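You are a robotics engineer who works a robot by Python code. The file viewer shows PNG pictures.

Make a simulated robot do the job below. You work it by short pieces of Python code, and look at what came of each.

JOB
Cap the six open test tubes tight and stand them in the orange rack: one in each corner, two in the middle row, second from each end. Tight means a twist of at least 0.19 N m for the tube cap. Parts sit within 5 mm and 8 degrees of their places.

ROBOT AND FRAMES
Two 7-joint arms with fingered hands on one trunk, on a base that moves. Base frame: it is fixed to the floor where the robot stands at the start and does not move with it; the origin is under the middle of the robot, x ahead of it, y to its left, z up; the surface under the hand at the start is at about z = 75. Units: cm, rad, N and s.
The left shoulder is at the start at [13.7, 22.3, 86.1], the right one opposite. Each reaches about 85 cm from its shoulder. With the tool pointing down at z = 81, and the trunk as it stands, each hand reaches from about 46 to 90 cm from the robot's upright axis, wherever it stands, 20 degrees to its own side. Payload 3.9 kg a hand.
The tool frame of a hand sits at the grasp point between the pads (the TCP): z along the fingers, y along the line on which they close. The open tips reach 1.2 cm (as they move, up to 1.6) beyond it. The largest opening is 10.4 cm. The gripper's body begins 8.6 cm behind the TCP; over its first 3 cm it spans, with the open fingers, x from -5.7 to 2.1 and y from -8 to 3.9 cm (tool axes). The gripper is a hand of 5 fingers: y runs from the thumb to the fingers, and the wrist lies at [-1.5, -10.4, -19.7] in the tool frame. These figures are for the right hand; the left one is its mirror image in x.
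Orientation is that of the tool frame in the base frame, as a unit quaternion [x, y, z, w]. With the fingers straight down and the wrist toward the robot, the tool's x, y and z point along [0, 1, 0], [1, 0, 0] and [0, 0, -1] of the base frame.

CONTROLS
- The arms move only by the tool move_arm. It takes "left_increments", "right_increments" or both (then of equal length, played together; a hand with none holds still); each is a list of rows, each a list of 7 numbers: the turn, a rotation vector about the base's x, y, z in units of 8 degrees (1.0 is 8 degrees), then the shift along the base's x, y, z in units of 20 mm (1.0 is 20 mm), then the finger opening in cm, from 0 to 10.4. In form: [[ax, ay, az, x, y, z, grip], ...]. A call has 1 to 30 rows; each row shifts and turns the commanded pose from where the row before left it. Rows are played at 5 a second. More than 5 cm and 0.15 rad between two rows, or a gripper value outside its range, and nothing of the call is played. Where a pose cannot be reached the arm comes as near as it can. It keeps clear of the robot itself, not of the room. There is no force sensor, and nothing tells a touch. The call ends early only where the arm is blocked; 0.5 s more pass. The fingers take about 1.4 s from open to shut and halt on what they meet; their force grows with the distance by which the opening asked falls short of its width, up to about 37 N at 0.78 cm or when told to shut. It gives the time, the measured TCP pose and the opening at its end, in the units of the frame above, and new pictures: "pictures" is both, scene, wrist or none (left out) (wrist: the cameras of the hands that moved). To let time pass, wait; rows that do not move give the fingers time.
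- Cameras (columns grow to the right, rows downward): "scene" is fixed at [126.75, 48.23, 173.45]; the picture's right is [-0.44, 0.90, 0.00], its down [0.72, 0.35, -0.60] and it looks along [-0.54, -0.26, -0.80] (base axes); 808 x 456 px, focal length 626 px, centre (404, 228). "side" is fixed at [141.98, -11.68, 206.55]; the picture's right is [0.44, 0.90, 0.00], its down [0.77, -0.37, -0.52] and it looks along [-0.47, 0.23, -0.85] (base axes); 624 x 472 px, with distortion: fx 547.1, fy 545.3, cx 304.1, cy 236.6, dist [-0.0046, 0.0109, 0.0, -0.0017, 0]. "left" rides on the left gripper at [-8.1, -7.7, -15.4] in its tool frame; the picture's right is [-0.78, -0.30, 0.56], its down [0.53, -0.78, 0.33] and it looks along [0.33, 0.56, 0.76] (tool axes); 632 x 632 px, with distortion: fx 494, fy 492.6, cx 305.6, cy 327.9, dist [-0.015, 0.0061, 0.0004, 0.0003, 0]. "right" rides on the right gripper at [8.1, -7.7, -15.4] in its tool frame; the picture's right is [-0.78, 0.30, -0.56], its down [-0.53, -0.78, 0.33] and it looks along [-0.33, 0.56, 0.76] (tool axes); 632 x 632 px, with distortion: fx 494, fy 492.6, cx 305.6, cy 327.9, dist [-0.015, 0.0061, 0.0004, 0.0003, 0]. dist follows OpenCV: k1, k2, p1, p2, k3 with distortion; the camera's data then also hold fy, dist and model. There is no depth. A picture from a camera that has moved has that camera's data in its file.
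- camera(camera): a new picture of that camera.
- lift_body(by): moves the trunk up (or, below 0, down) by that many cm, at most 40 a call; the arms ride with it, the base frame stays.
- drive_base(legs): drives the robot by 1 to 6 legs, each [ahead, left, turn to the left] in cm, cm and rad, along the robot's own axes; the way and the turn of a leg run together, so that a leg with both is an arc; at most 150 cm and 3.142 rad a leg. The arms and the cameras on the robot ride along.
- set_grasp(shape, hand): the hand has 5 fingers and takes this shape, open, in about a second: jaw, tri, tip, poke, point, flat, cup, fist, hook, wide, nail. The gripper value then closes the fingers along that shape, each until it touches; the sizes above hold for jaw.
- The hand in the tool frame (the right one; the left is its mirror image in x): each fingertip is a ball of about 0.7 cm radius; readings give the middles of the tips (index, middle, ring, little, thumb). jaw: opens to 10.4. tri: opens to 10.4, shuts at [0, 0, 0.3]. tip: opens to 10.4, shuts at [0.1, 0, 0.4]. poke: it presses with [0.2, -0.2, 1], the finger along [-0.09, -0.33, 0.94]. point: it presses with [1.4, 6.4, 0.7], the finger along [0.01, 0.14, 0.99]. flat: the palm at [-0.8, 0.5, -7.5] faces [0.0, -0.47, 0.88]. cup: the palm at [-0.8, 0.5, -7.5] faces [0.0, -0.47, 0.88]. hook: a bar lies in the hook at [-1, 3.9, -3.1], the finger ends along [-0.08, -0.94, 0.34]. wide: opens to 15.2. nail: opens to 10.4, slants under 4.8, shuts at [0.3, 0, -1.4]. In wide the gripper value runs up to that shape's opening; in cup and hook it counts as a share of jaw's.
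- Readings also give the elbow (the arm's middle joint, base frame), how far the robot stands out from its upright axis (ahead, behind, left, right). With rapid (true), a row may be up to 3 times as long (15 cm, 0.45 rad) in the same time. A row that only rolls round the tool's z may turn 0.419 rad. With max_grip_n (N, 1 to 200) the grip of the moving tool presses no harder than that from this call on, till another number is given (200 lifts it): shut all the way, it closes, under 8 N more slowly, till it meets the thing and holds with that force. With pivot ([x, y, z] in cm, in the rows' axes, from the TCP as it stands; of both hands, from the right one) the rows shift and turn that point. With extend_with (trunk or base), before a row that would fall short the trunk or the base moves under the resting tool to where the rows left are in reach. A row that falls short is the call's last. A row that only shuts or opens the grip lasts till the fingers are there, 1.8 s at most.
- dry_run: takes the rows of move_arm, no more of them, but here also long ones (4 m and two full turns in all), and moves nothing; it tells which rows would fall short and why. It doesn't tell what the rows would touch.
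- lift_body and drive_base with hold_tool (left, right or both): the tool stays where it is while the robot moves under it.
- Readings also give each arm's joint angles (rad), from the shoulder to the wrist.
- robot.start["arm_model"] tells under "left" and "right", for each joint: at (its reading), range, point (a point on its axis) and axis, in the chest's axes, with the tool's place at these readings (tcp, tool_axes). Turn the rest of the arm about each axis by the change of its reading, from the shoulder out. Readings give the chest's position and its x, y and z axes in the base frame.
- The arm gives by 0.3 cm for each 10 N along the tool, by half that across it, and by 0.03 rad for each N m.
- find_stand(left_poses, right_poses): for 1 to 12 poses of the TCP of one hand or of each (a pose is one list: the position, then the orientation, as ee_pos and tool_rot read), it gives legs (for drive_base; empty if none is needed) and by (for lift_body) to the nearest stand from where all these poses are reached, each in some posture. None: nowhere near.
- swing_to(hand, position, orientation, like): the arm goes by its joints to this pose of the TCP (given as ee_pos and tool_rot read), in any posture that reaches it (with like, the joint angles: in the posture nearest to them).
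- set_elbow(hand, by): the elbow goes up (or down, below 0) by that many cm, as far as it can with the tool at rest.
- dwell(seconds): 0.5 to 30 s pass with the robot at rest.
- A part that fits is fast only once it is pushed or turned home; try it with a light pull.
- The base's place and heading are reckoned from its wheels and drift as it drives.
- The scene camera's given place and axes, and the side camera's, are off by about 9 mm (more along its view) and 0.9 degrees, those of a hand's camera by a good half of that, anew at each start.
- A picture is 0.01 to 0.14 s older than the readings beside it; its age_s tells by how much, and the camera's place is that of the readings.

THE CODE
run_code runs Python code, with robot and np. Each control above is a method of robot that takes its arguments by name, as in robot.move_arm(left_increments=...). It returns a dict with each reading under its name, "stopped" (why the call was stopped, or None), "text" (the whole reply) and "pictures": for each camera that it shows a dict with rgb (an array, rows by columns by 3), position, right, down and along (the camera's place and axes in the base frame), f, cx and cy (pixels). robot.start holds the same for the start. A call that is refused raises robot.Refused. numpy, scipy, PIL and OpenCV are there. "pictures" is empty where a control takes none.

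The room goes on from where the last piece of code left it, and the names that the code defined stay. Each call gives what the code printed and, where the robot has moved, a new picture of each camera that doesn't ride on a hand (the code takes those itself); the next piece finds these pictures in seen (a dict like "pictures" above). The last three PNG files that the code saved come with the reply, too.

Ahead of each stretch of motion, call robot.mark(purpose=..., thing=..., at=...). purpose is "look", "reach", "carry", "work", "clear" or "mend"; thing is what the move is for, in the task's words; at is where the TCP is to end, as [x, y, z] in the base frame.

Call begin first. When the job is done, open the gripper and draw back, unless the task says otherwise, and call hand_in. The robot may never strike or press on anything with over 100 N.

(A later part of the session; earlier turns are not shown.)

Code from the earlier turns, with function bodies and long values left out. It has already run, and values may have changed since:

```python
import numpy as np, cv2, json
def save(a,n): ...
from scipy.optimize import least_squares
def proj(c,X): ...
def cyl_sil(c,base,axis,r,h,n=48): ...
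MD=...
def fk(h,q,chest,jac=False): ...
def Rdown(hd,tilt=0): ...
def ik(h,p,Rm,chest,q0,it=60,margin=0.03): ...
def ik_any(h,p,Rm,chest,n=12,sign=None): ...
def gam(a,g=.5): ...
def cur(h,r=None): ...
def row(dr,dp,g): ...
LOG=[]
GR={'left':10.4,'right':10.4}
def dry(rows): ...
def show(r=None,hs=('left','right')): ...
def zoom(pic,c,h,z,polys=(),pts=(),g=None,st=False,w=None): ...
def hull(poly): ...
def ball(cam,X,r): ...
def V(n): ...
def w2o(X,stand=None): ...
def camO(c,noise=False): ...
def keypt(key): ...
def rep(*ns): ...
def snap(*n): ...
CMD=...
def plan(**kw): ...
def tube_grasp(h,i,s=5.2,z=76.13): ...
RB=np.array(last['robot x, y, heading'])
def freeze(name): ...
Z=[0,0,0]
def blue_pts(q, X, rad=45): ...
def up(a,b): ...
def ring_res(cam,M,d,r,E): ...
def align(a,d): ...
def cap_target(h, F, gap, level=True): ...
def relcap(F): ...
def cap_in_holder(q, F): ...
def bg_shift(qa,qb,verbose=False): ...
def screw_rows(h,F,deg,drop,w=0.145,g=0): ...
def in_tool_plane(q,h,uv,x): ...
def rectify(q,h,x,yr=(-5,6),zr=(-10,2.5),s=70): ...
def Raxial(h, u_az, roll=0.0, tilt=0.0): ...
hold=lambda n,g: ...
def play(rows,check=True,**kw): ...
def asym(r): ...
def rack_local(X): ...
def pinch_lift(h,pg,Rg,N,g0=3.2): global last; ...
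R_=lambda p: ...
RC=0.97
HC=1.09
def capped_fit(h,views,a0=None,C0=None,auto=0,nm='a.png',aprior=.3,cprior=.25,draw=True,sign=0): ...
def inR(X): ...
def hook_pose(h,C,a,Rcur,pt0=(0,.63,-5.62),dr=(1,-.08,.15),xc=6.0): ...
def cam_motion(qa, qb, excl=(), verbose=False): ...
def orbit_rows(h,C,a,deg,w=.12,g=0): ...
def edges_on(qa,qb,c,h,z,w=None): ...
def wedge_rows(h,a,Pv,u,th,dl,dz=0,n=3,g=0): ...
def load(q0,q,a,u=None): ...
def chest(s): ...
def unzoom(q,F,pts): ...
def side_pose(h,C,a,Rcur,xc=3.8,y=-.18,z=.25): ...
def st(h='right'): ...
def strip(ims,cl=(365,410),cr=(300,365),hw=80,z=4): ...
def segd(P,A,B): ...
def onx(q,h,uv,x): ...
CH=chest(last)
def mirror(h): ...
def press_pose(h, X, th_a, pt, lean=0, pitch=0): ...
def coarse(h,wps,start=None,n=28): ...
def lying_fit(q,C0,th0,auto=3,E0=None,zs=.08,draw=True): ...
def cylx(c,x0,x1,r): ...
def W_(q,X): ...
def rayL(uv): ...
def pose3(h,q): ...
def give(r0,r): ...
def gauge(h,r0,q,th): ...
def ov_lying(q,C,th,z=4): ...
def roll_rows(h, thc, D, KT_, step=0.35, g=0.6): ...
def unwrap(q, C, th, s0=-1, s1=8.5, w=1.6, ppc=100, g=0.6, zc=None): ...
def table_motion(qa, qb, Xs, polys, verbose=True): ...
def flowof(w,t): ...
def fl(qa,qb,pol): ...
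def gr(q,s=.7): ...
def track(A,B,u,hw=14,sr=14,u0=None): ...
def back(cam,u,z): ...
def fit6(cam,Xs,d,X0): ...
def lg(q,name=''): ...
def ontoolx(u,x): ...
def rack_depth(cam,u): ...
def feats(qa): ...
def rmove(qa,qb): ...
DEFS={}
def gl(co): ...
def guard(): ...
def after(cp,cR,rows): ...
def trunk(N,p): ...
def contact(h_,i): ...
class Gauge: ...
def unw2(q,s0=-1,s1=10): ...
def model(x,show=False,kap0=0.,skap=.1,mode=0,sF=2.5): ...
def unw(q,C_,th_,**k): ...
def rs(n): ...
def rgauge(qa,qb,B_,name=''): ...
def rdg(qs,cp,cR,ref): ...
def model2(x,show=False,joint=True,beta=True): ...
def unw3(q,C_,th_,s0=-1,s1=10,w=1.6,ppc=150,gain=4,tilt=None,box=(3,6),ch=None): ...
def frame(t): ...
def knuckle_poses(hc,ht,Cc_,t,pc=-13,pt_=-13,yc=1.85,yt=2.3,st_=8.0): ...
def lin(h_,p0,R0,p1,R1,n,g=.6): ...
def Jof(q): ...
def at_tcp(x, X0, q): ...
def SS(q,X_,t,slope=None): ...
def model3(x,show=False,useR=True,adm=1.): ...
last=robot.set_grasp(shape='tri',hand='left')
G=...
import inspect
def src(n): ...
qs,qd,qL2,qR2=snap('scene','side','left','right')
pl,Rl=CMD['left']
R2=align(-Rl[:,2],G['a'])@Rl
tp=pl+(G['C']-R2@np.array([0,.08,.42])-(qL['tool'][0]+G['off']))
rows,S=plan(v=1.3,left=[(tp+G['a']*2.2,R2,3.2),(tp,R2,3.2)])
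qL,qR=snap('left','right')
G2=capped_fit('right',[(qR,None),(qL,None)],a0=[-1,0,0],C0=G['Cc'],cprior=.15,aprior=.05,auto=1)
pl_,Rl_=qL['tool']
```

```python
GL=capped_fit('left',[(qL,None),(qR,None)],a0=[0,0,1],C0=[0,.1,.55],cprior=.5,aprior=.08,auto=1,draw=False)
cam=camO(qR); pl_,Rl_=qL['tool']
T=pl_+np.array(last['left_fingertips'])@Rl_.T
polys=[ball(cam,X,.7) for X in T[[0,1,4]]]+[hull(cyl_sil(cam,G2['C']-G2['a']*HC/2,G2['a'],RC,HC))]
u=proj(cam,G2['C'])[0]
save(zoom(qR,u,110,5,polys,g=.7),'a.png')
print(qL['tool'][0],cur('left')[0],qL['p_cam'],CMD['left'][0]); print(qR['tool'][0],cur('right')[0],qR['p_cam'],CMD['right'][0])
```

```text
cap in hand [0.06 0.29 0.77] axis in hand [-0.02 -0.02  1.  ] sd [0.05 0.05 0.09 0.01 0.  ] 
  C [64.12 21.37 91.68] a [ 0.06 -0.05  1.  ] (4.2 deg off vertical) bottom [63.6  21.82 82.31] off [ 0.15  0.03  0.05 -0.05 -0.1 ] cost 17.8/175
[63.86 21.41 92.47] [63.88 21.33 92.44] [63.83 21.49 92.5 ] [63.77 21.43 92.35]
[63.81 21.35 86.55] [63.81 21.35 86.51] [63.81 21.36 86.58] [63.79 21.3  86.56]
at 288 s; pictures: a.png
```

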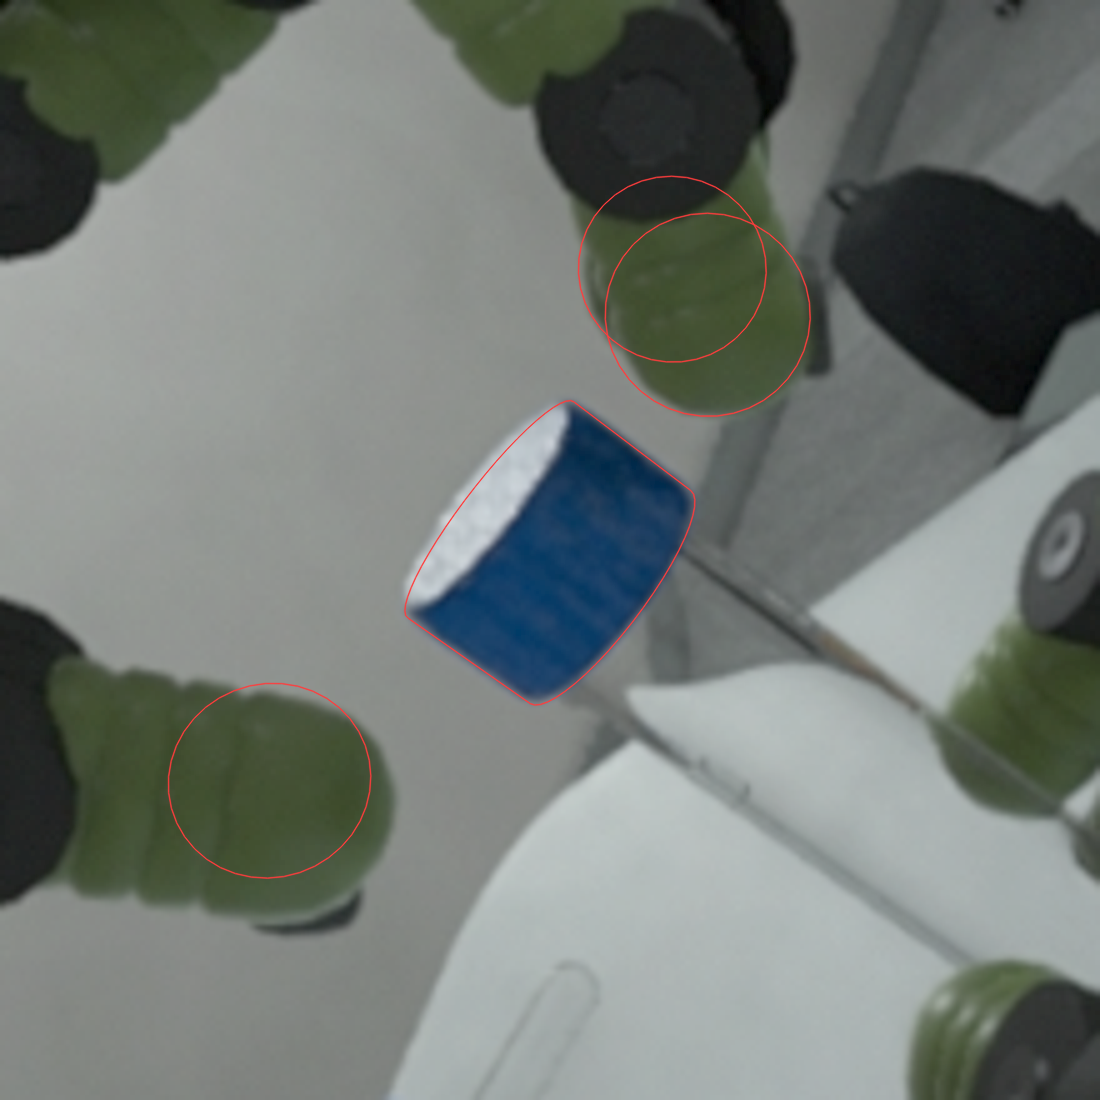

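```python
pl,Rl=CMD['left']
d=Rl@np.array([.05,.2,.33])
play({'left':[row(Z,d*.6,3.2),row(Z,d*.4,2.8)]},free=False)
play({'left':[row(Z,Z,0)]},free=False,max_grip_n=15); last=robot.dwell(seconds=.6)
st('left'); st('right')
qL,qR=snap('left','right')
GL=capped_fit('left',[(qL,None),(qR,None)],a0=[0,0,1],C0=[0,.1,.45],cprior=.4,aprior=.08,auto=1)
```

```text
left err [-0.05 -0.01  0.08] [-0.  0. -0.]
   left err [-0.07 -0.02  0.07] [-0.  0. -0.]
   left w 1.29 I [-0.99, 1.3, 0.37] M [0.95, 1.19, 0.31] T [0.05, -1.42, 0.13]
   right w 0.97 I [0.78, 1.32, 0.47] M [-0.81, 1.17, 0.42] T [0.01, -1.29, 0.36]
cap in hand [-0.1   0.19  0.51] axis in hand [-0.01 -0.03  1.  ] sd [0.05 0.05 0.09 0.01 0.  ] 
  C [64.03 21.24 91.63] a [ 0.06 -0.07  1.  ] (5.2 deg off vertical) bottom [63.45 21.86 82.27] off [ 0.09  0.01 -0.   -0.2  -0.2 ] cost 15.5/97
at 291 s; pictures: scene, side, a.png
```

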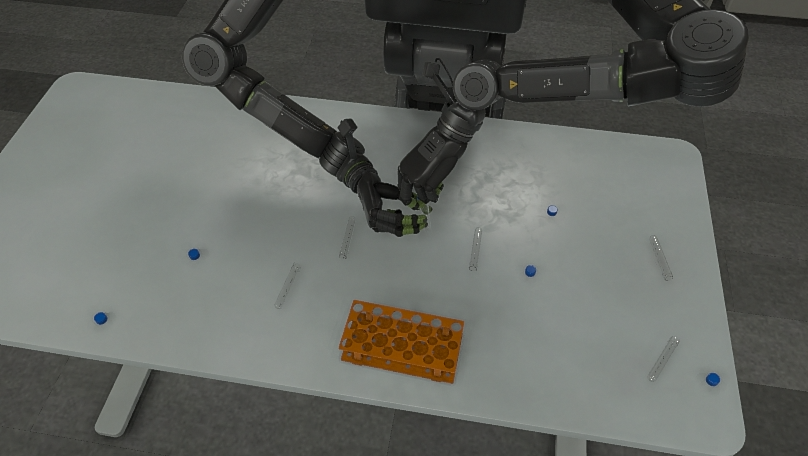

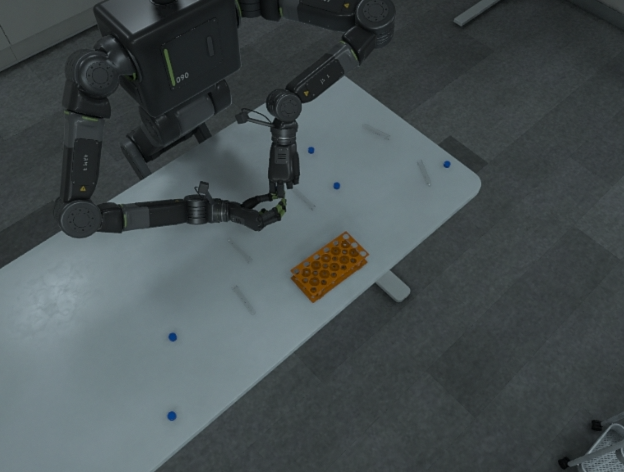

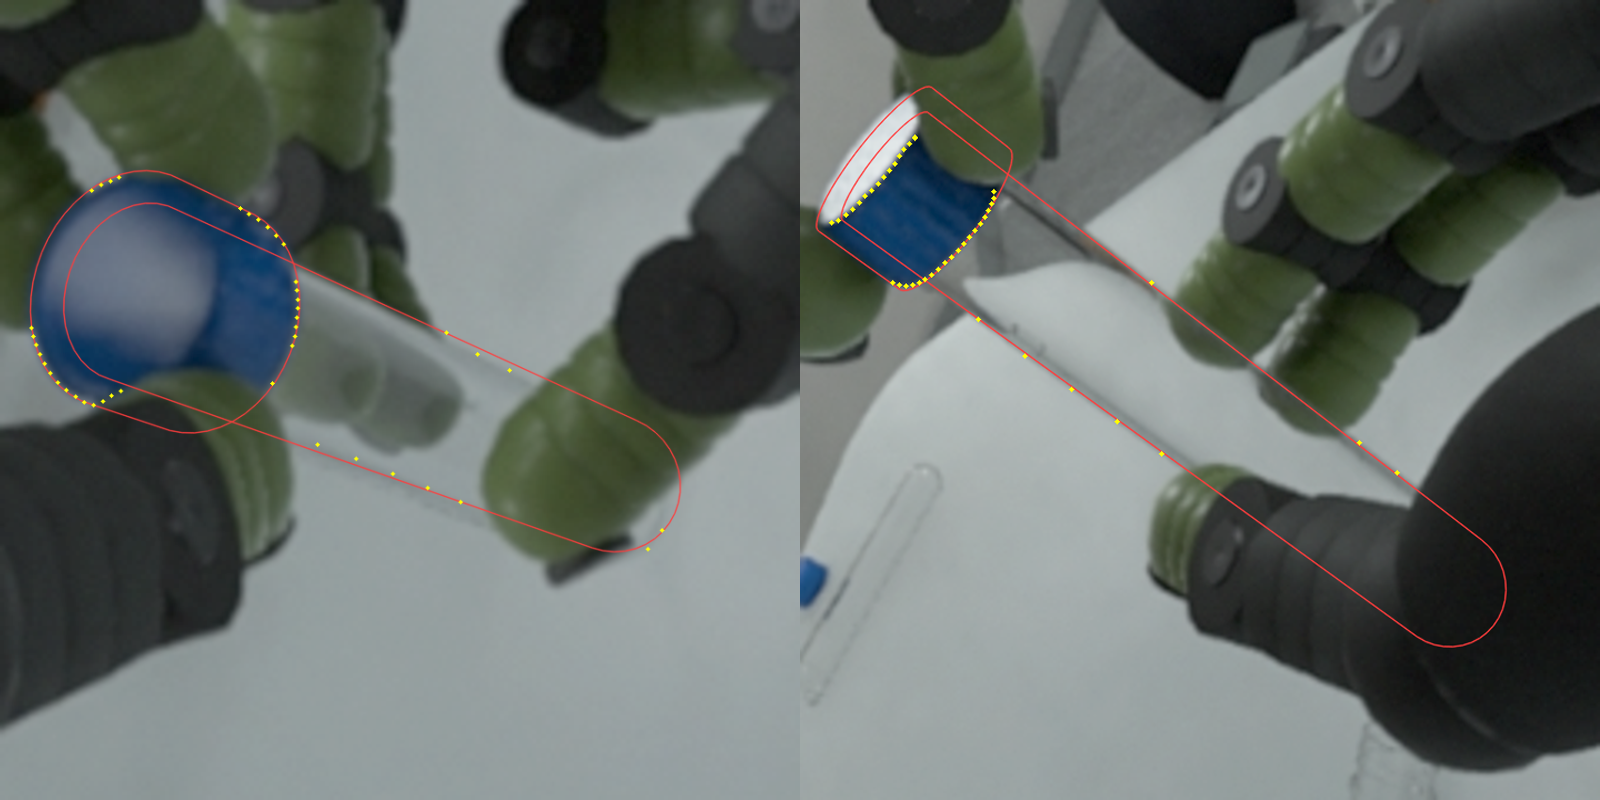

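```python
for r in LOG[-7:]: print(r['time'],r['left_grip_width'],r['right_grip_width'])
print(last['text'][:1500])
print(RB, V('st1'))
for i in (0,1,2,4,5): print(i,V(f'T{i}'),w2o(keypt(('M',i))))
for i in range(1,6): print(i,w2o(keypt(('C',i))))
for i,j in [(0,0),(0,2),(5,0),(5,2),(1,1),(4,1)]: print(i,j,w2o(keypt(('H',i,j))),w2o(keypt(('B',i,j))))
rep('rack','st1')
```

```text
277.4 3.41 3.13
278.8 3.41 1.07
280.6 3.41 1.04
285.7 3.26 1.17
287.6 3.26 1.0
288.4 2.9 0.97
290.0 1.4 0.96
time: 290.6
left_ee_pos: [63.9, 21.39, 92.08]
left_tool_rot: [0.867, 0.498, 0.002, -0.033]
left_grip_width: 1.29
left_shape: tri
left_fingertips: [[-0.99, 1.3, 0.37], [0.95, 1.19, 0.31], [2.54, -0.62, -6.52], [3.71, -0.56, -7.0], [0.05, -1.42, 0.13]]
left_joint angles: [1.604, 0.55, -1.911, 2.18, 0.827, -0.981, 1.091]
left_elbow: [49.29, 54.9, 121.04]
right_ee_pos: [63.72, 21.36, 86.56]
right_tool_rot: [0.469, 0.531, 0.469, -0.527]
right_grip_width: 0.97
right_shape: tri
right_fingertips: [[0.78, 1.32, 0.47], [-0.81, 1.17, 0.42], [-2.49, -0.39, -6.59], [-3.65, -0.57, -7.0], [0.01, -1.29, 0.36]]
right_joint angles: [0.51, 0.714, -1.524, 1.799, -1.611, -0.628, -2.429]
right_elbow: [53.98, -26.65, 98.38]
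trunk travel left (down, up): [-32.5, 6.6]
robot x, y, heading: [29.54, 10.19, 0.26]
stands out: [42.2, 35.0, 44.9, 48.9]
chest position: [27.18, 9.68, 121.36]
chest axes: [[0.9651, 0.2614, -0.0165], [-0.2614, 0.9652, 0.0003], [0.016, 0.004, 0.9999]]
[29.55 10.19  0.26] [ 0.08 -0.13  0.  ]
0 [81.88  2.22 -2.96] [76.94  1.43 75.86]
1 [67.18  6.88  0.3 ] [71.76  8.41 75.86]
2 [59.13 30.43  0.26] [63.82 31.81 75.86]
4 [46.1  62.68  0.52] [50.4  65.27 75.86]
5 [67.09 67.49  2.9 ] [62.39 68.77 75.86]
1 [43.89 41.07 75.6 ]
2 [ 82.98 -17.82  75.6 ]
3 [59.46 41.63 75.6 ]
4 [101.4  -24.49  75.6 ]
5 [67.19 75.83 75.6 ]
0 0 [81.95 17.39 79.73] [81.95 17.39 75.5 ]
0 2 [88.6  18.84 79.73] [88.6  18.84 75.5 ]
5 0 [78.3  34.13 79.73] [78.3  34.13 75.5 ]
5 2 [84.95 35.58 79.73] [84.95 35.58 75.5 ]
1 1 [84.54 21.47 79.73] [84.54 21.47 75.5 ]
4 1 [82.35 31.51 79.73] [82.35 31.51 75.5 ]
rack [83.51 26.42  0.22  3.43  3.4   4.63  0.41] +- [0.08 0.07 0.   0.01 0.01 0.04 0.04]
st1 [ 0.08 -0.13  0.  ] +- [0.06 0.06 0.  ]
at 291 s; pictures: none, as the robot has not moved
```

```python
pr,Rr=CMD['right']
robot.mark(purpose='clear',thing='right hand lets go of the capped tube',at=[float(v) for v in pr-Rr[:,2]*5])
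play({'right':[row(Z,Z,4.2)]},free=False)
qL=snap('left'); st('left')
GL1=capped_fit('left',[(qL,None)],a0=GL['ah'],C0=GL['Cc'],cprior=.1,aprior=.05,auto=2)
pg,Rg=tube_grasp('right',1,z=76.17)
Hh=w2o(keypt(('H',5,2)))
pl,Rl=CMD['left']
Rl2=align(Rl@GL1['ah']*-1,np.array([0,0,1.]))@Rl
tl=Hh+[0,0,1.3]-Rl2@GL1['Bh']
print(tl,pg)
rr={'right':[(pr-Rr[:,2]*5.5,Rr,4.2),(pg+[0,0,8],Rg,3.2),(pg+[0,0,2.4],Rg,3.2)]}
rows,S=plan(**rr); print(len(rows['right']),dry(rows))
rows,S=plan(left=[(tl,Rl2,0)]); print(len(rows['left']),dry(rows))
```

```text
right err [-0.08  0.06 -0.02] [-0. -0.  0.]
   left w 1.29 I [-0.99, 1.3, 0.37] M [0.81, 1.22, 0.3] T [0.05, -1.42, 0.13]
cap in hand [-0.09  0.22  0.53] axis in hand [ 0.03 -0.02  1.  ] sd [0.04 0.04 0.08 0.   0.01] 
  C [64.06 21.23 91.64] a [ 0.04 -0.09  0.99] (5.8 deg off vertical) bottom [63.71 22.11 82.29] off [-0.16] cost 5.1/50
[84.8  35.78 90.95] [66.78  6.91 76.17]
19 right hand would fall short: row 17 (row 17: joint 7 at its end (1 is at the shoulder); short by 1.3 cm and 0.07 rad; the last pose is in reach with the trunk moved by -10.0 cm; with extend_with the robot looks for a place from which the rows are in reach)
9 every row is in reach
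at 292 s; pictures: scene, side, a.png
```

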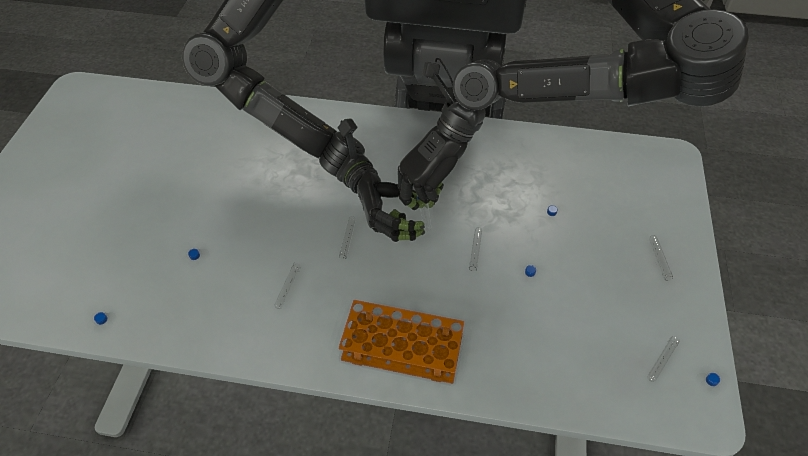

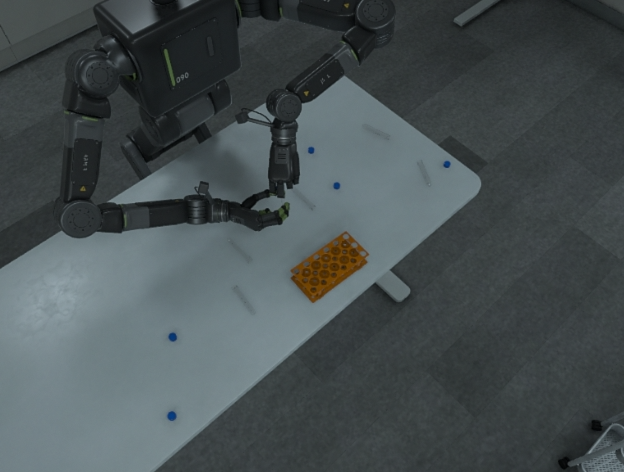

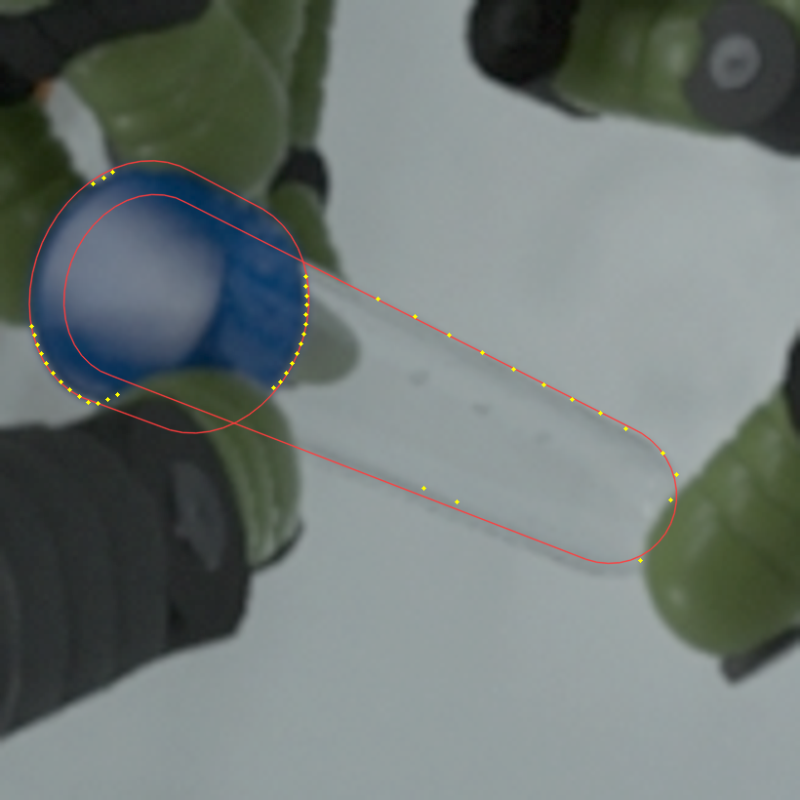

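```python
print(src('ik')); print(MD['right'].keys()); print(MD['right'].get('lo'),MD['right'].get('hi'),MD['right'].get('range'))
print(CH, last['chest position'])
for i in (1,0,2):
    pg_,Rg_=tube_grasp('right',i,z=76.17)
    qs_=ik_any('right',pg_,Rg_,CH,16)
    print(i,pg_,len(qs_))
    for q in qs_[:8]: print('   ',np.round(q,2))
```

```text
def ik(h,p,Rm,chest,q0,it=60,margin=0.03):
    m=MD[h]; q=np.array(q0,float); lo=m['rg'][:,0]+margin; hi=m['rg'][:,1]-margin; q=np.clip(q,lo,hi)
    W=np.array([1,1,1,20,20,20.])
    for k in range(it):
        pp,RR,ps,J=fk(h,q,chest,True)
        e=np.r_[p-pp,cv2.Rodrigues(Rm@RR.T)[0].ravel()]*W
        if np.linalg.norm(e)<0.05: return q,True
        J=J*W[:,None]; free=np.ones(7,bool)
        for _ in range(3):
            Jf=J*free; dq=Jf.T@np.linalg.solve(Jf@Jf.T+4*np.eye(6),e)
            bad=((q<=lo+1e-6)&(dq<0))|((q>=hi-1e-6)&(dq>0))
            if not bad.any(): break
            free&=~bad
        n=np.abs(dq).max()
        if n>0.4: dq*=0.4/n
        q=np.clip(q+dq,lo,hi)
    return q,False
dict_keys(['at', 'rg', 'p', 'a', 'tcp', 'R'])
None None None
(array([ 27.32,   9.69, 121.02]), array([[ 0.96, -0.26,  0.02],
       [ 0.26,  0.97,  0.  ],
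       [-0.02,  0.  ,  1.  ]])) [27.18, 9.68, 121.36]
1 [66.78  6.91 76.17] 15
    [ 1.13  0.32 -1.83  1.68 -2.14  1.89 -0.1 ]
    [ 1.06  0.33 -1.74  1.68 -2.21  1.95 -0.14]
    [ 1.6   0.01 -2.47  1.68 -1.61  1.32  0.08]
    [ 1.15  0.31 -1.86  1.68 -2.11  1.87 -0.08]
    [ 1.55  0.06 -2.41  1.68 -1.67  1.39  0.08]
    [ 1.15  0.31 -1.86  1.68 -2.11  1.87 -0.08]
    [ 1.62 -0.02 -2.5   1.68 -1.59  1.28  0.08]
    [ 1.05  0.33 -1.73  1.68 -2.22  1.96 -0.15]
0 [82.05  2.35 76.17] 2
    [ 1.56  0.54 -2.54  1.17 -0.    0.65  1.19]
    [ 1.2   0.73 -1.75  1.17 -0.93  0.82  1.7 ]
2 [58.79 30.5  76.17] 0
at 292 s; pictures: none, as the robot has not moved
```

```python
print(MD['right']['rg'].T, MD['left']['rg'].T)
pr,Rr=CMD['right']; p1=pr-Rr[:,2]*5.5
pg,Rg=tube_grasp('right',1,z=76.17)
def sim_path(h,S_,q0,CH_=None):
    q=np.array(q0,float); out=[]
    for p,Rm,*_ in S_:
        q,ok=ik(h,p,Rm,CH_ or CH,q); out.append(np.r_[q,ok])
    return np.array(out)
for hd in (70,40,20,0,-20):
    Rm_=Rdown(np.radians(hd))
    rr={'right':[(p1,Rr,4.2),(np.r_[(p1[:2]+pg[:2])/2+[0,-1],86],Rm_,3.2),(pg+[0,0,6],Rg,3.2),(pg+[0,0,2.4],Rg,3.2)]}
    rows,S=plan(**rr); print(hd,len(rows['right']),dry(rows)[:150])
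    Q=sim_path('right',S['right'],last['right_joint angles']); print(np.round(Q[::5],2)[:,4:].tolist())
```

```text
[[-1.15 -0.4  -2.57  0.03 -2.86 -2.01 -3.  ]
 [ 2.97  2.57  2.57  2.51  2.86  2.01  3.  ]] [[-1.15 -0.4  -2.57  0.03 -2.86 -2.01 -3.  ]
 [ 2.97  2.57  2.57  2.51  2.86  2.01  3.  ]]
70 35 right hand would fall short: row 17, 18 (row 17: the arm would meet the other arm; short by 2.1 cm and 0.157 rad; the last pose is in reach with the t
[[-1.59, -0.62, -2.44, 1.0], [-1.78, -0.35, -2.46, 1.0], [-2.04, 0.35, -2.65, 1.0], [-2.31, 0.92, -2.75, 1.0], [-2.83, 1.41, -2.04, 1.0], [-2.82, 1.86, -1.24, 1.0], [-2.3, 1.98, -0.42, 1.0], [-2.08, 1.92, -0.07, 1.0]]
40 30 right hand would fall short: row 8, 9, 10, 11, 12, 13, 14, 15, 16, 17, 18, 19, 20, 21 (row 8: joint 3, 7 at its end (1 is at the shoulder); short by 0
[[-1.59, -0.62, -2.44, 1.0], [-1.19, -0.41, -2.97, 1.0], [-1.06, -0.35, -2.97, 0.0], [-2.74, 1.26, -1.46, 1.0], [-2.62, 1.77, -0.96, 1.0], [-2.28, 1.98, -0.4, 1.0], [-2.08, 1.92, -0.07, 1.0]]
20 27 right hand would fall short: row 7, 8, 9, 10, 11, 12, 13, 14, 23, 24, 25 (row 7: joint 3, 7 at its end (1 is at the shoulder); short by 0.2 cm and 0.0
[[-1.59, -0.62, -2.44, 1.0], [-0.99, -0.67, -2.97, 1.0], [-0.86, -0.43, -2.97, 0.0], [-2.6, 1.52, -0.99, 1.0], [-2.34, 1.86, -0.54, 1.0], [-2.05, 1.98, -0.09, 1.0]]
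0 24 right hand would fall short: row 7, 8, 9, 10, 11, 12, 13 (row 7: joint 3, 7 at its end (1 is at the shoulder); short by 0.3 cm and 0.07 rad; the last 
[[-1.59, -0.62, -2.44, 1.0], [-0.84, -0.84, -2.97, 1.0], [0.44, -1.4, -2.97, 0.0], [0.98, -1.35, -2.97, 0.0], [1.4, -1.23, -2.97, 0.0]]
-20 22 right hand would fall short: row 9, 10, 11, 13 (row 9: joint 3, 7 at its end (1 is at the shoulder); short by 0.5 cm and 0.105 rad; the last pose is i
[[-1.59, -0.62, -2.44, 1.0], [-0.76, -0.92, -2.97, 1.0], [0.39, -1.34, -2.97, 0.0], [1.14, -1.26, -2.97, 0.0], [1.57, -1.28, -2.97, 0.0]]
at 292 s; pictures: scene, side
```

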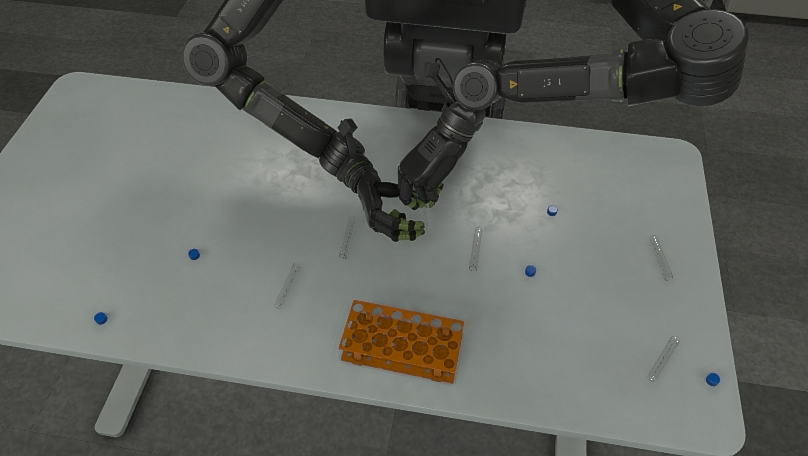

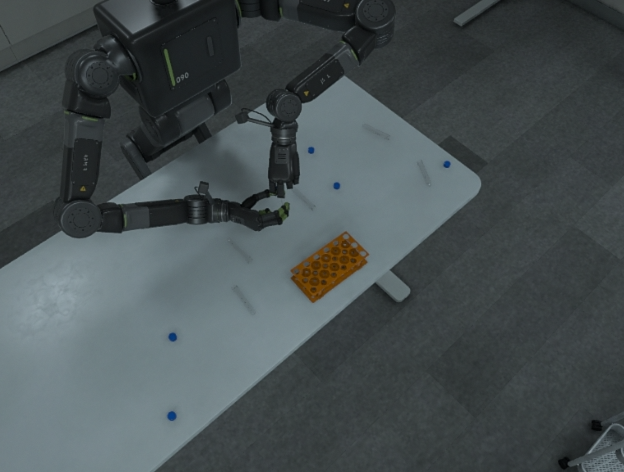

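```python
def jwps(h,q0,q1,P_,g,n=10,CH_=None):
    # orientations from a joint blend, positions along the polyline P_
    P_=np.array(P_,float); c=np.r_[0,np.cumsum(np.linalg.norm(np.diff(P_,axis=0),axis=1))]; c/=c[-1]; o=[]
    for t in np.linspace(0,1,n+1)[1:]:
        p,Rm,_=fk(h,np.array(q0)*(1-t)+np.array(q1)*t,CH_ or CH); o.append((np.array([np.interp(t,c,P_[:,k]) for k in range(3)]),Rm,g,p))
    return o
def pad(rows,pre=None):
    pre=pre or {}; o={}
    for h,rs in rows.items(): o[h]=[row(Z,Z,GR[h])]*pre.get(h,0)+list(rs)
    n=max(len(v) for v in o.values())
    return {h:rs+[row(Z,Z,rs[-1][6])]*(n-len(rs)) for h,rs in o.items()}
q0,_=ik('right',p1,Rr,CH,last['right_joint angles'])
for seed in ([1.2,.3,-1.9,1.68,-2.05,1.8,-.07],[1.5,.1,-2.3,1.68,-1.7,1.45,.05]):
    q1,ok=ik('right',pg+[0,0,6],Rg,CH,seed); print(q0,q1,ok)
    W=jwps('right',q0,q1,[p1,pg+[0,0,6]],3.2)
    print(np.round([w[3] for w in W],1).tolist())
    for mix in (0,.5,1):
        wp=[(p1,Rr,4.2)]+[(w[0]*(1-mix)+w[3]*mix,w[1],3.2) for w in W[:-1]]+[(pg+[0,0,6],Rg,3.2),(pg+[0,0,2.4],Rg,3.2)]
        r1,S=plan(right=wp); r2,_=plan(v=3,left=[(tl,Rl2,0)])
        rows=pad({**r1,**r2},{'left':3}); print(mix,len(r1['right']),dry(rows)[:200])
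```

```text
[ 0.52  0.86 -1.55  1.85 -1.72 -0.66 -2.27] [ 1.29  0.34 -1.85  1.81 -1.97  1.93 -0.03] True
[[61.5, 19.6, 85.4], [58.5, 22.1, 83.9], [56.0, 23.3, 82.2], [54.1, 23.3, 80.2], [53.3, 22.2, 78.3], [53.7, 20.0, 76.6], [55.4, 17.1, 75.8], [58.4, 13.6, 76.1], [62.4, 10.1, 78.1], [66.8, 6.9, 82.2]]
0 26 right hand would fall short: row 12, 13, 14, 15, 16, 17, 18, 19, 20, 21 (row 12: joint 3, 5 at its end (1 is at the shoulder); short by 0.5 cm and 0.122 rad; the last pose is in reach with the trunk m
0.5 26 right hand would fall short: row 13, 14, 15, 16, 17, 18, 19, 20, 21 (row 13: joint 3, 5 at its end (1 is at the shoulder); short by 0.7 cm and 0.122 rad; the last pose is in reach with the trunk moved
1 26 every row is in reach
[ 0.52  0.86 -1.55  1.85 -1.72 -0.66 -2.27] [ 1.64  0.15 -2.27  1.81 -1.65  1.53  0.07] True
[[61.4, 20.3, 86.1], [58.2, 23.5, 85.4], [55.1, 25.5, 84.3], [52.7, 26.0, 82.6], [51.2, 25.1, 80.7], [51.2, 22.9, 78.6], [52.8, 19.6, 77.1], [56.3, 15.5, 76.8], [61.1, 11.1, 78.3], [66.8, 6.9, 82.2]]
0 27 right hand would fall short: row 12, 13, 14, 15, 16, 17, 18, 19, 20, 21, 22, 23 (row 12: joint 3, 5 at its end (1 is at the shoulder); short by 0.3 cm and 0.07 rad; the last pose is in reach with the 
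0.5 27 right hand would fall short: row 14, 15, 16, 17, 18, 19, 20, 21, 22, 23, 24 (row 14: joint 3, 5 at its end (1 is at the shoulder); short by 0.8 cm and 0.122 rad; the last pose is in reach with the tru
1 27 every row is in reach
at 292 s; pictures: scene, side
```

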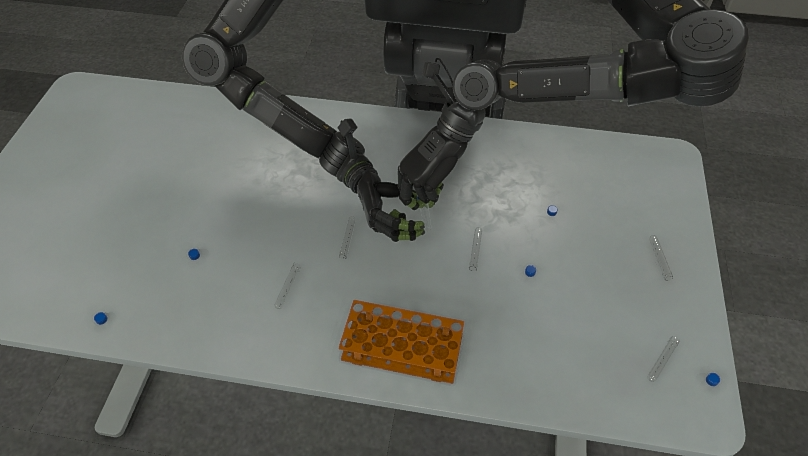

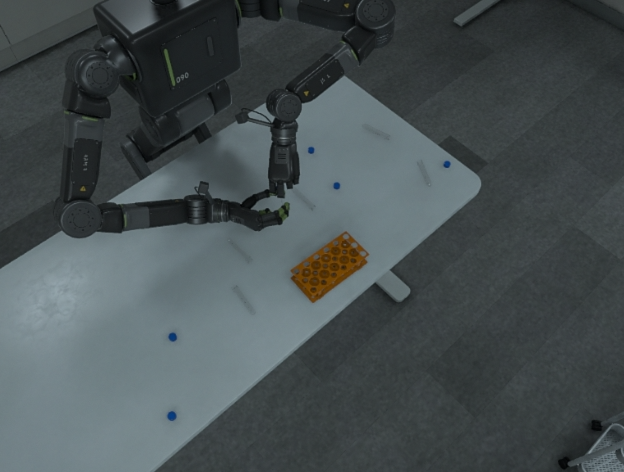

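```python
def jwps(h,q0,q1,P_,g,n=10,CH_=None):
    # wrist joints blend linearly; the four arm joints keep the TCP on the polyline P_
    CH_=CH_ or CH; P_=np.array(P_,float); c=np.r_[0,np.cumsum(np.linalg.norm(np.diff(P_,axis=0),axis=1))]; c/=c[-1]; o=[]; rg=MD[h]['rg']
    for t in np.linspace(0,1,n+1)[1:]:
        qb=np.array(q0)*(1-t)+np.array(q1)*t; X=np.array([np.interp(t,c,P_[:,k]) for k in range(3)])
        s=least_squares(lambda x:np.r_[(fk(h,np.r_[x,qb[4:]],CH_)[0]-X)*3,x-qb[:4]],np.clip(qb[:4],rg[:4,0]+.05,rg[:4,1]-.05),bounds=(rg[:4,0]+.04,rg[:4,1]-.04))
        p,Rm,_=fk(h,np.r_[s.x,qb[4:]],CH_); o.append((X,Rm,g,np.r_[s.x,qb[4:]]))
    return o
HB=np.array([[x,y,z] for x in(-5.8,2.4) for y in(-6.8,7.4) for z in(-12.9,-5)]+[[x,y,1.1] for x in(-1.6,1.6) for y in(-3.2,3.2)]+[[8.1,-7.7,-15.4],[-1.5,-10.4,-19.7]])
def lowest(h,S_): return min(((p+(HB*mirror(h))@Rm.T)[:,2]-np.r_[np.zeros(len(HB)-2),3,5]).min() for p,Rm,*_ in S_)
for seed in ([1.2,.3,-1.9,1.68,-2.05,1.8,-.07],[1.5,.1,-2.3,1.68,-1.7,1.45,.05]):
    q1,ok=ik('right',pg+[0,0,6],Rg,CH,seed)
    W=jwps('right',q0,q1,[p1,np.r_[(p1[:2]+pg[:2])/2+[-2,0],86.5],pg+[0,0,6]],3.2)
    wp=[(p1,Rr,4.2)]+[w[:3] for w in W[:-1]]+[(pg+[0,0,6],Rg,3.2),(pg+[0,0,2.4],Rg,3.2)]
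    r1,S=plan(right=wp); r2,_=plan(v=3,left=[(tl,Rl2,0)])
    rows=pad({**r1,**r2},{'left':3}); print(len(r1['right']),dry(rows)[:200],lowest('right',S['right'][:-3]))
    print(np.round([w[3] for w in W[::2]],2))
```

```text
23 every row is in reach 78.48092434385941
[[ 0.61  0.95 -1.56  1.91 -1.75 -0.4  -2.05]
 [ 0.82  1.07 -1.58  2.01 -1.8   0.12 -1.6 ]
 [ 1.05  1.04 -1.63  2.06 -1.84  0.63 -1.15]
 [ 1.25  0.85 -1.71  2.04 -1.89  1.15 -0.7 ]
 [ 1.34  0.52 -1.81  1.94 -1.94  1.67 -0.25]]
24 every row is in reach 77.82163482877633
[[ 0.64  0.95 -1.6   1.91 -1.72 -0.44 -2.04]
 [ 0.92  1.06 -1.74  2.   -1.7  -0.   -1.57]
 [ 1.23  1.04 -1.9   2.04 -1.69  0.43 -1.1 ]
 [ 1.58  0.78 -2.12  2.01 -1.67  0.87 -0.63]
 [ 1.69  0.34 -2.25  1.91 -1.66  1.31 -0.16]]
at 292 s; pictures: scene, side
```

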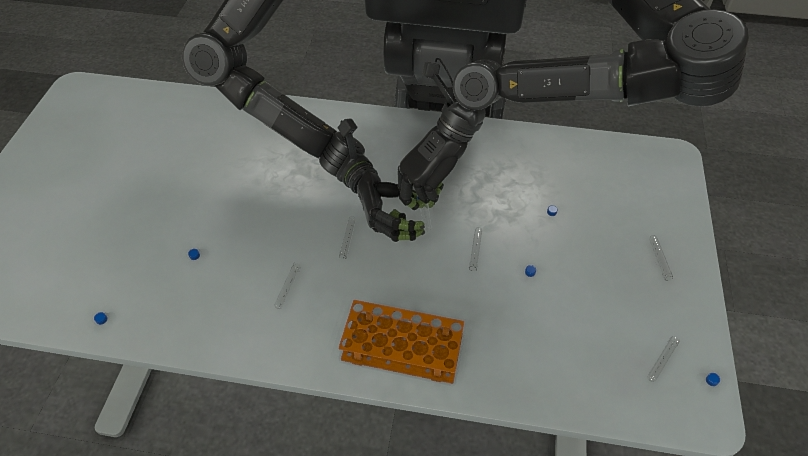

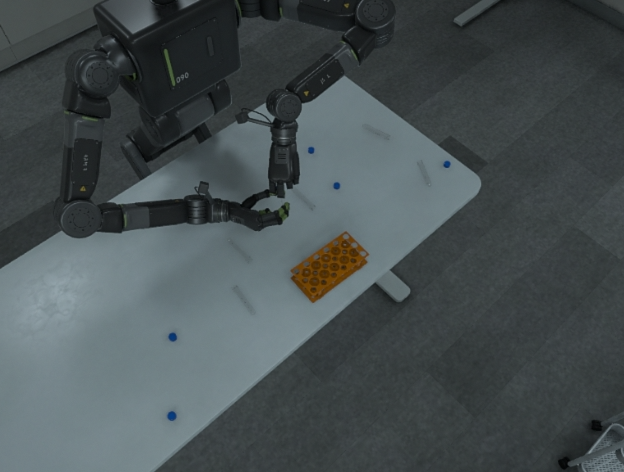

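```python
q1,ok=ik('right',pg+[0,0,6],Rg,CH,[1.2,.3,-1.9,1.68,-2.05,1.8,-.07])
W=jwps('right',q0,q1,[p1,np.r_[(p1[:2]+pg[:2])/2+[-2,0],87],pg+[0,0,6]],3.2)
wp=[w[:3] for w in W[:-1]]+[(pg+[0,0,6],Rg,3.2),(pg+[0,0,2.4],Rg,3.2)]
r1,S=plan(start={'right':(p1,Rr)},right=wp); r2,_=plan(v=2.4,left=[(tl,Rl2,0)])
r1['right']=[row(Z,(p1-pr)*f,4.2) for f in(.25,.4,.35)]+r1['right']
rows=pad({**r1,**r2},{'left':3}); print(len(rows['right']),lowest('right',S['right'][:-3]))
robot.mark(purpose='carry',thing='capped test tube to the far left corner of the rack',at=[float(v) for v in tl])
play(rows); show()
qL,qR=snap('left','right')
save(np.hstack([gam(qL['rgb'],.8),gam(qR['rgb'],.8)]),'b.png')
GL2=capped_fit('left',[(qL,None)],a0=GL1['ah'],C0=GL1['Cc'],cprior=.1,aprior=.05,auto=0)
```

```text
25 78.84851939592298
   right err [-0.16 -0.02 -0.23] [-0.    0.    0.01]
   left err [ 0.    0.02 -0.08] [-0.    0.   -0.01]
t 298.3 stopped None chest [27.34, 9.9, 121.17]
left [84.8  35.8  90.87] x [ 0.51  0.86 -0.03] z [ 0.   -0.03 -1.  ] hd -30.5 w 1.29 
   q [1.534, 0.527, -1.829, 1.262, 1.719, -0.621, -0.119] elb [49.58, 54.12, 119.1] 
   tips [[-0.78, 1.26, 0.36], [0.84, 1.06, 0.3], [2.48, -0.41, -6.64], [3.7, -0.54, -7.15], [0.05, -1.42, 0.13]]
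right [66.62  6.89 78.34] x [ 0.96  0.29 -0.  ] z [-0. -0. -1.] hd -72.9 w 3.27 
   q [1.3, 0.297, -1.983, 1.751, -1.967, 1.799, -0.009] elb [68.06, -10.48, 111.36] 
   tips [[0.89, 2.35, 0.4], [-0.89, 2.29, 0.45], [-2.52, -0.74, -5.44], [-3.67, -0.8, -6.19], [0.01, -2.42, 0.26]]
cap in hand [-0.08  0.19  0.54] axis in hand [ 0.03 -0.02  1.  ] sd [0.04 0.04 0.08 0.04 0.04] 
  C [84.9  35.63 90.43] a [ 0. -0.  1.] (0.2 deg off vertical) bottom [84.87 35.64 81.03] off [0.03] cost 0.6/43
at 298 s; pictures: scene, side, b.png, a.png
```

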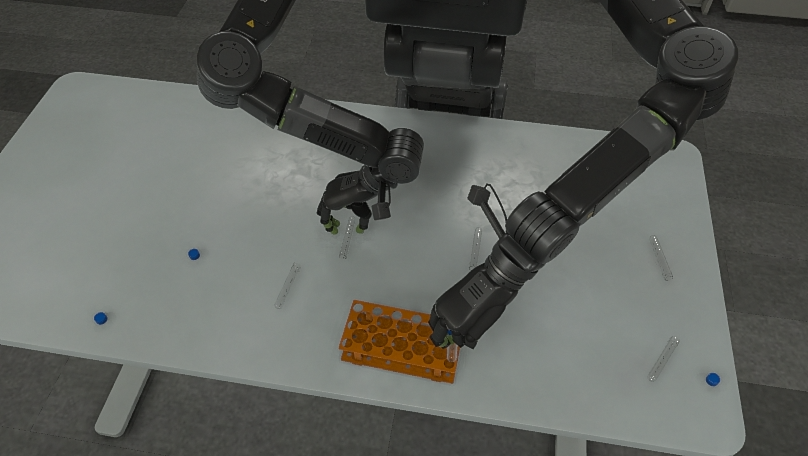

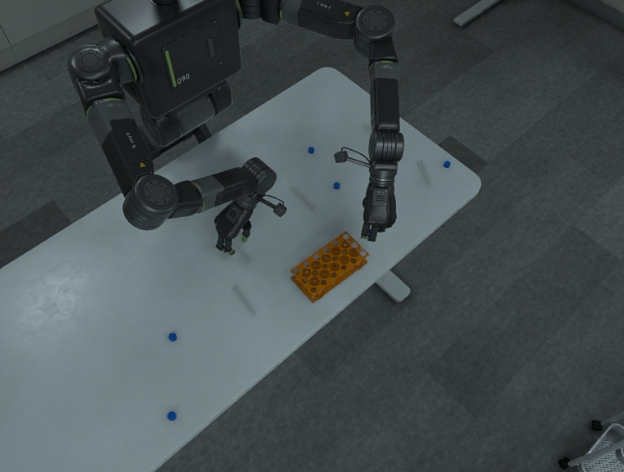

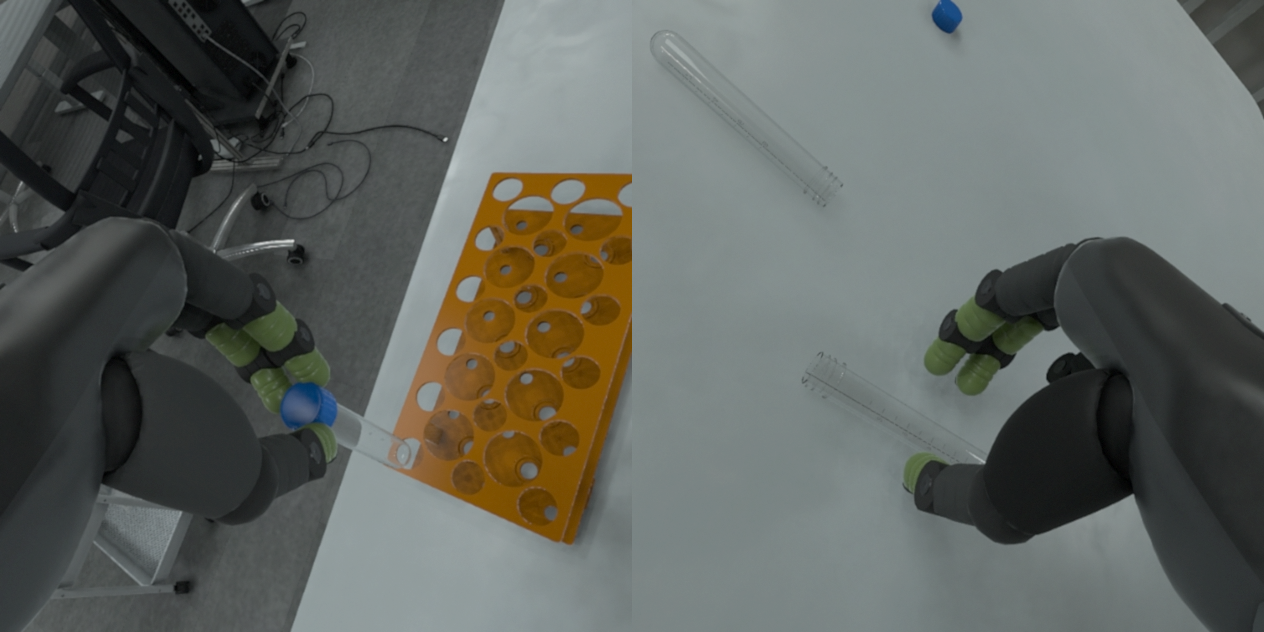

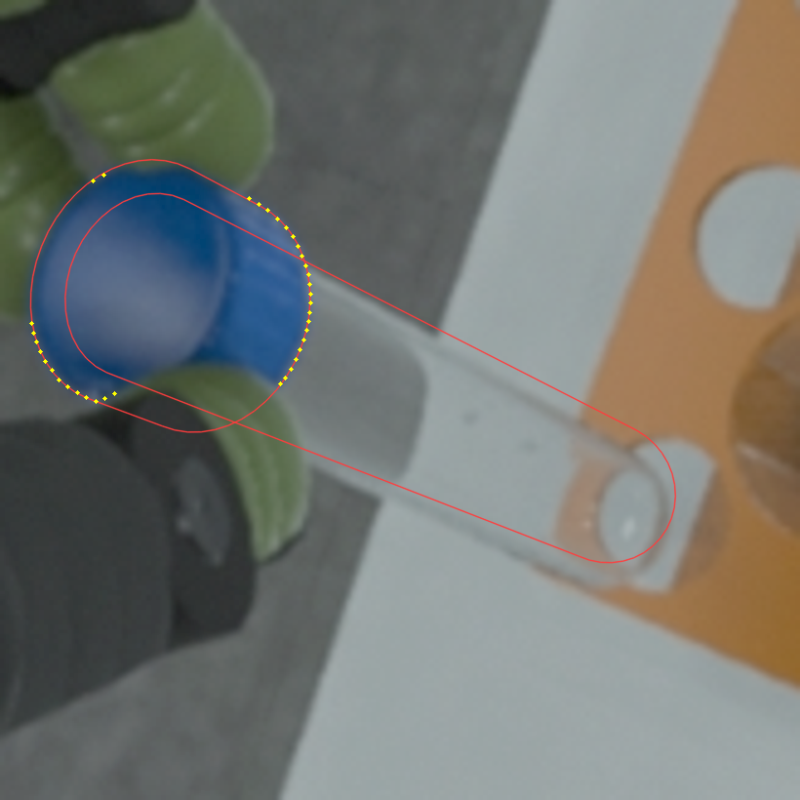

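```python
def ring3(X,r,n=48):
    t=np.linspace(0,2*np.pi,n+1); return X+r*np.stack([np.cos(t),np.sin(t),0*t],1)
cam=camO(qL)
pl_=[proj(cam,ring3(w2o(keypt(('H',i,j))),.9)) for i in range(6) for j in range(3)]+[proj(cam,ring3(w2o(keypt(('B',i,j))),.3)) for i in range(6) for j in range(3)]
save(zoom(qL,(490,400),150,6,pl_,g=.7,w=140),'a.png')
save(zoom(qL,(370,440),55,11,g=.7,w=70),'b.png')
```

```text
at 298 s; pictures: a.png, b.png
```

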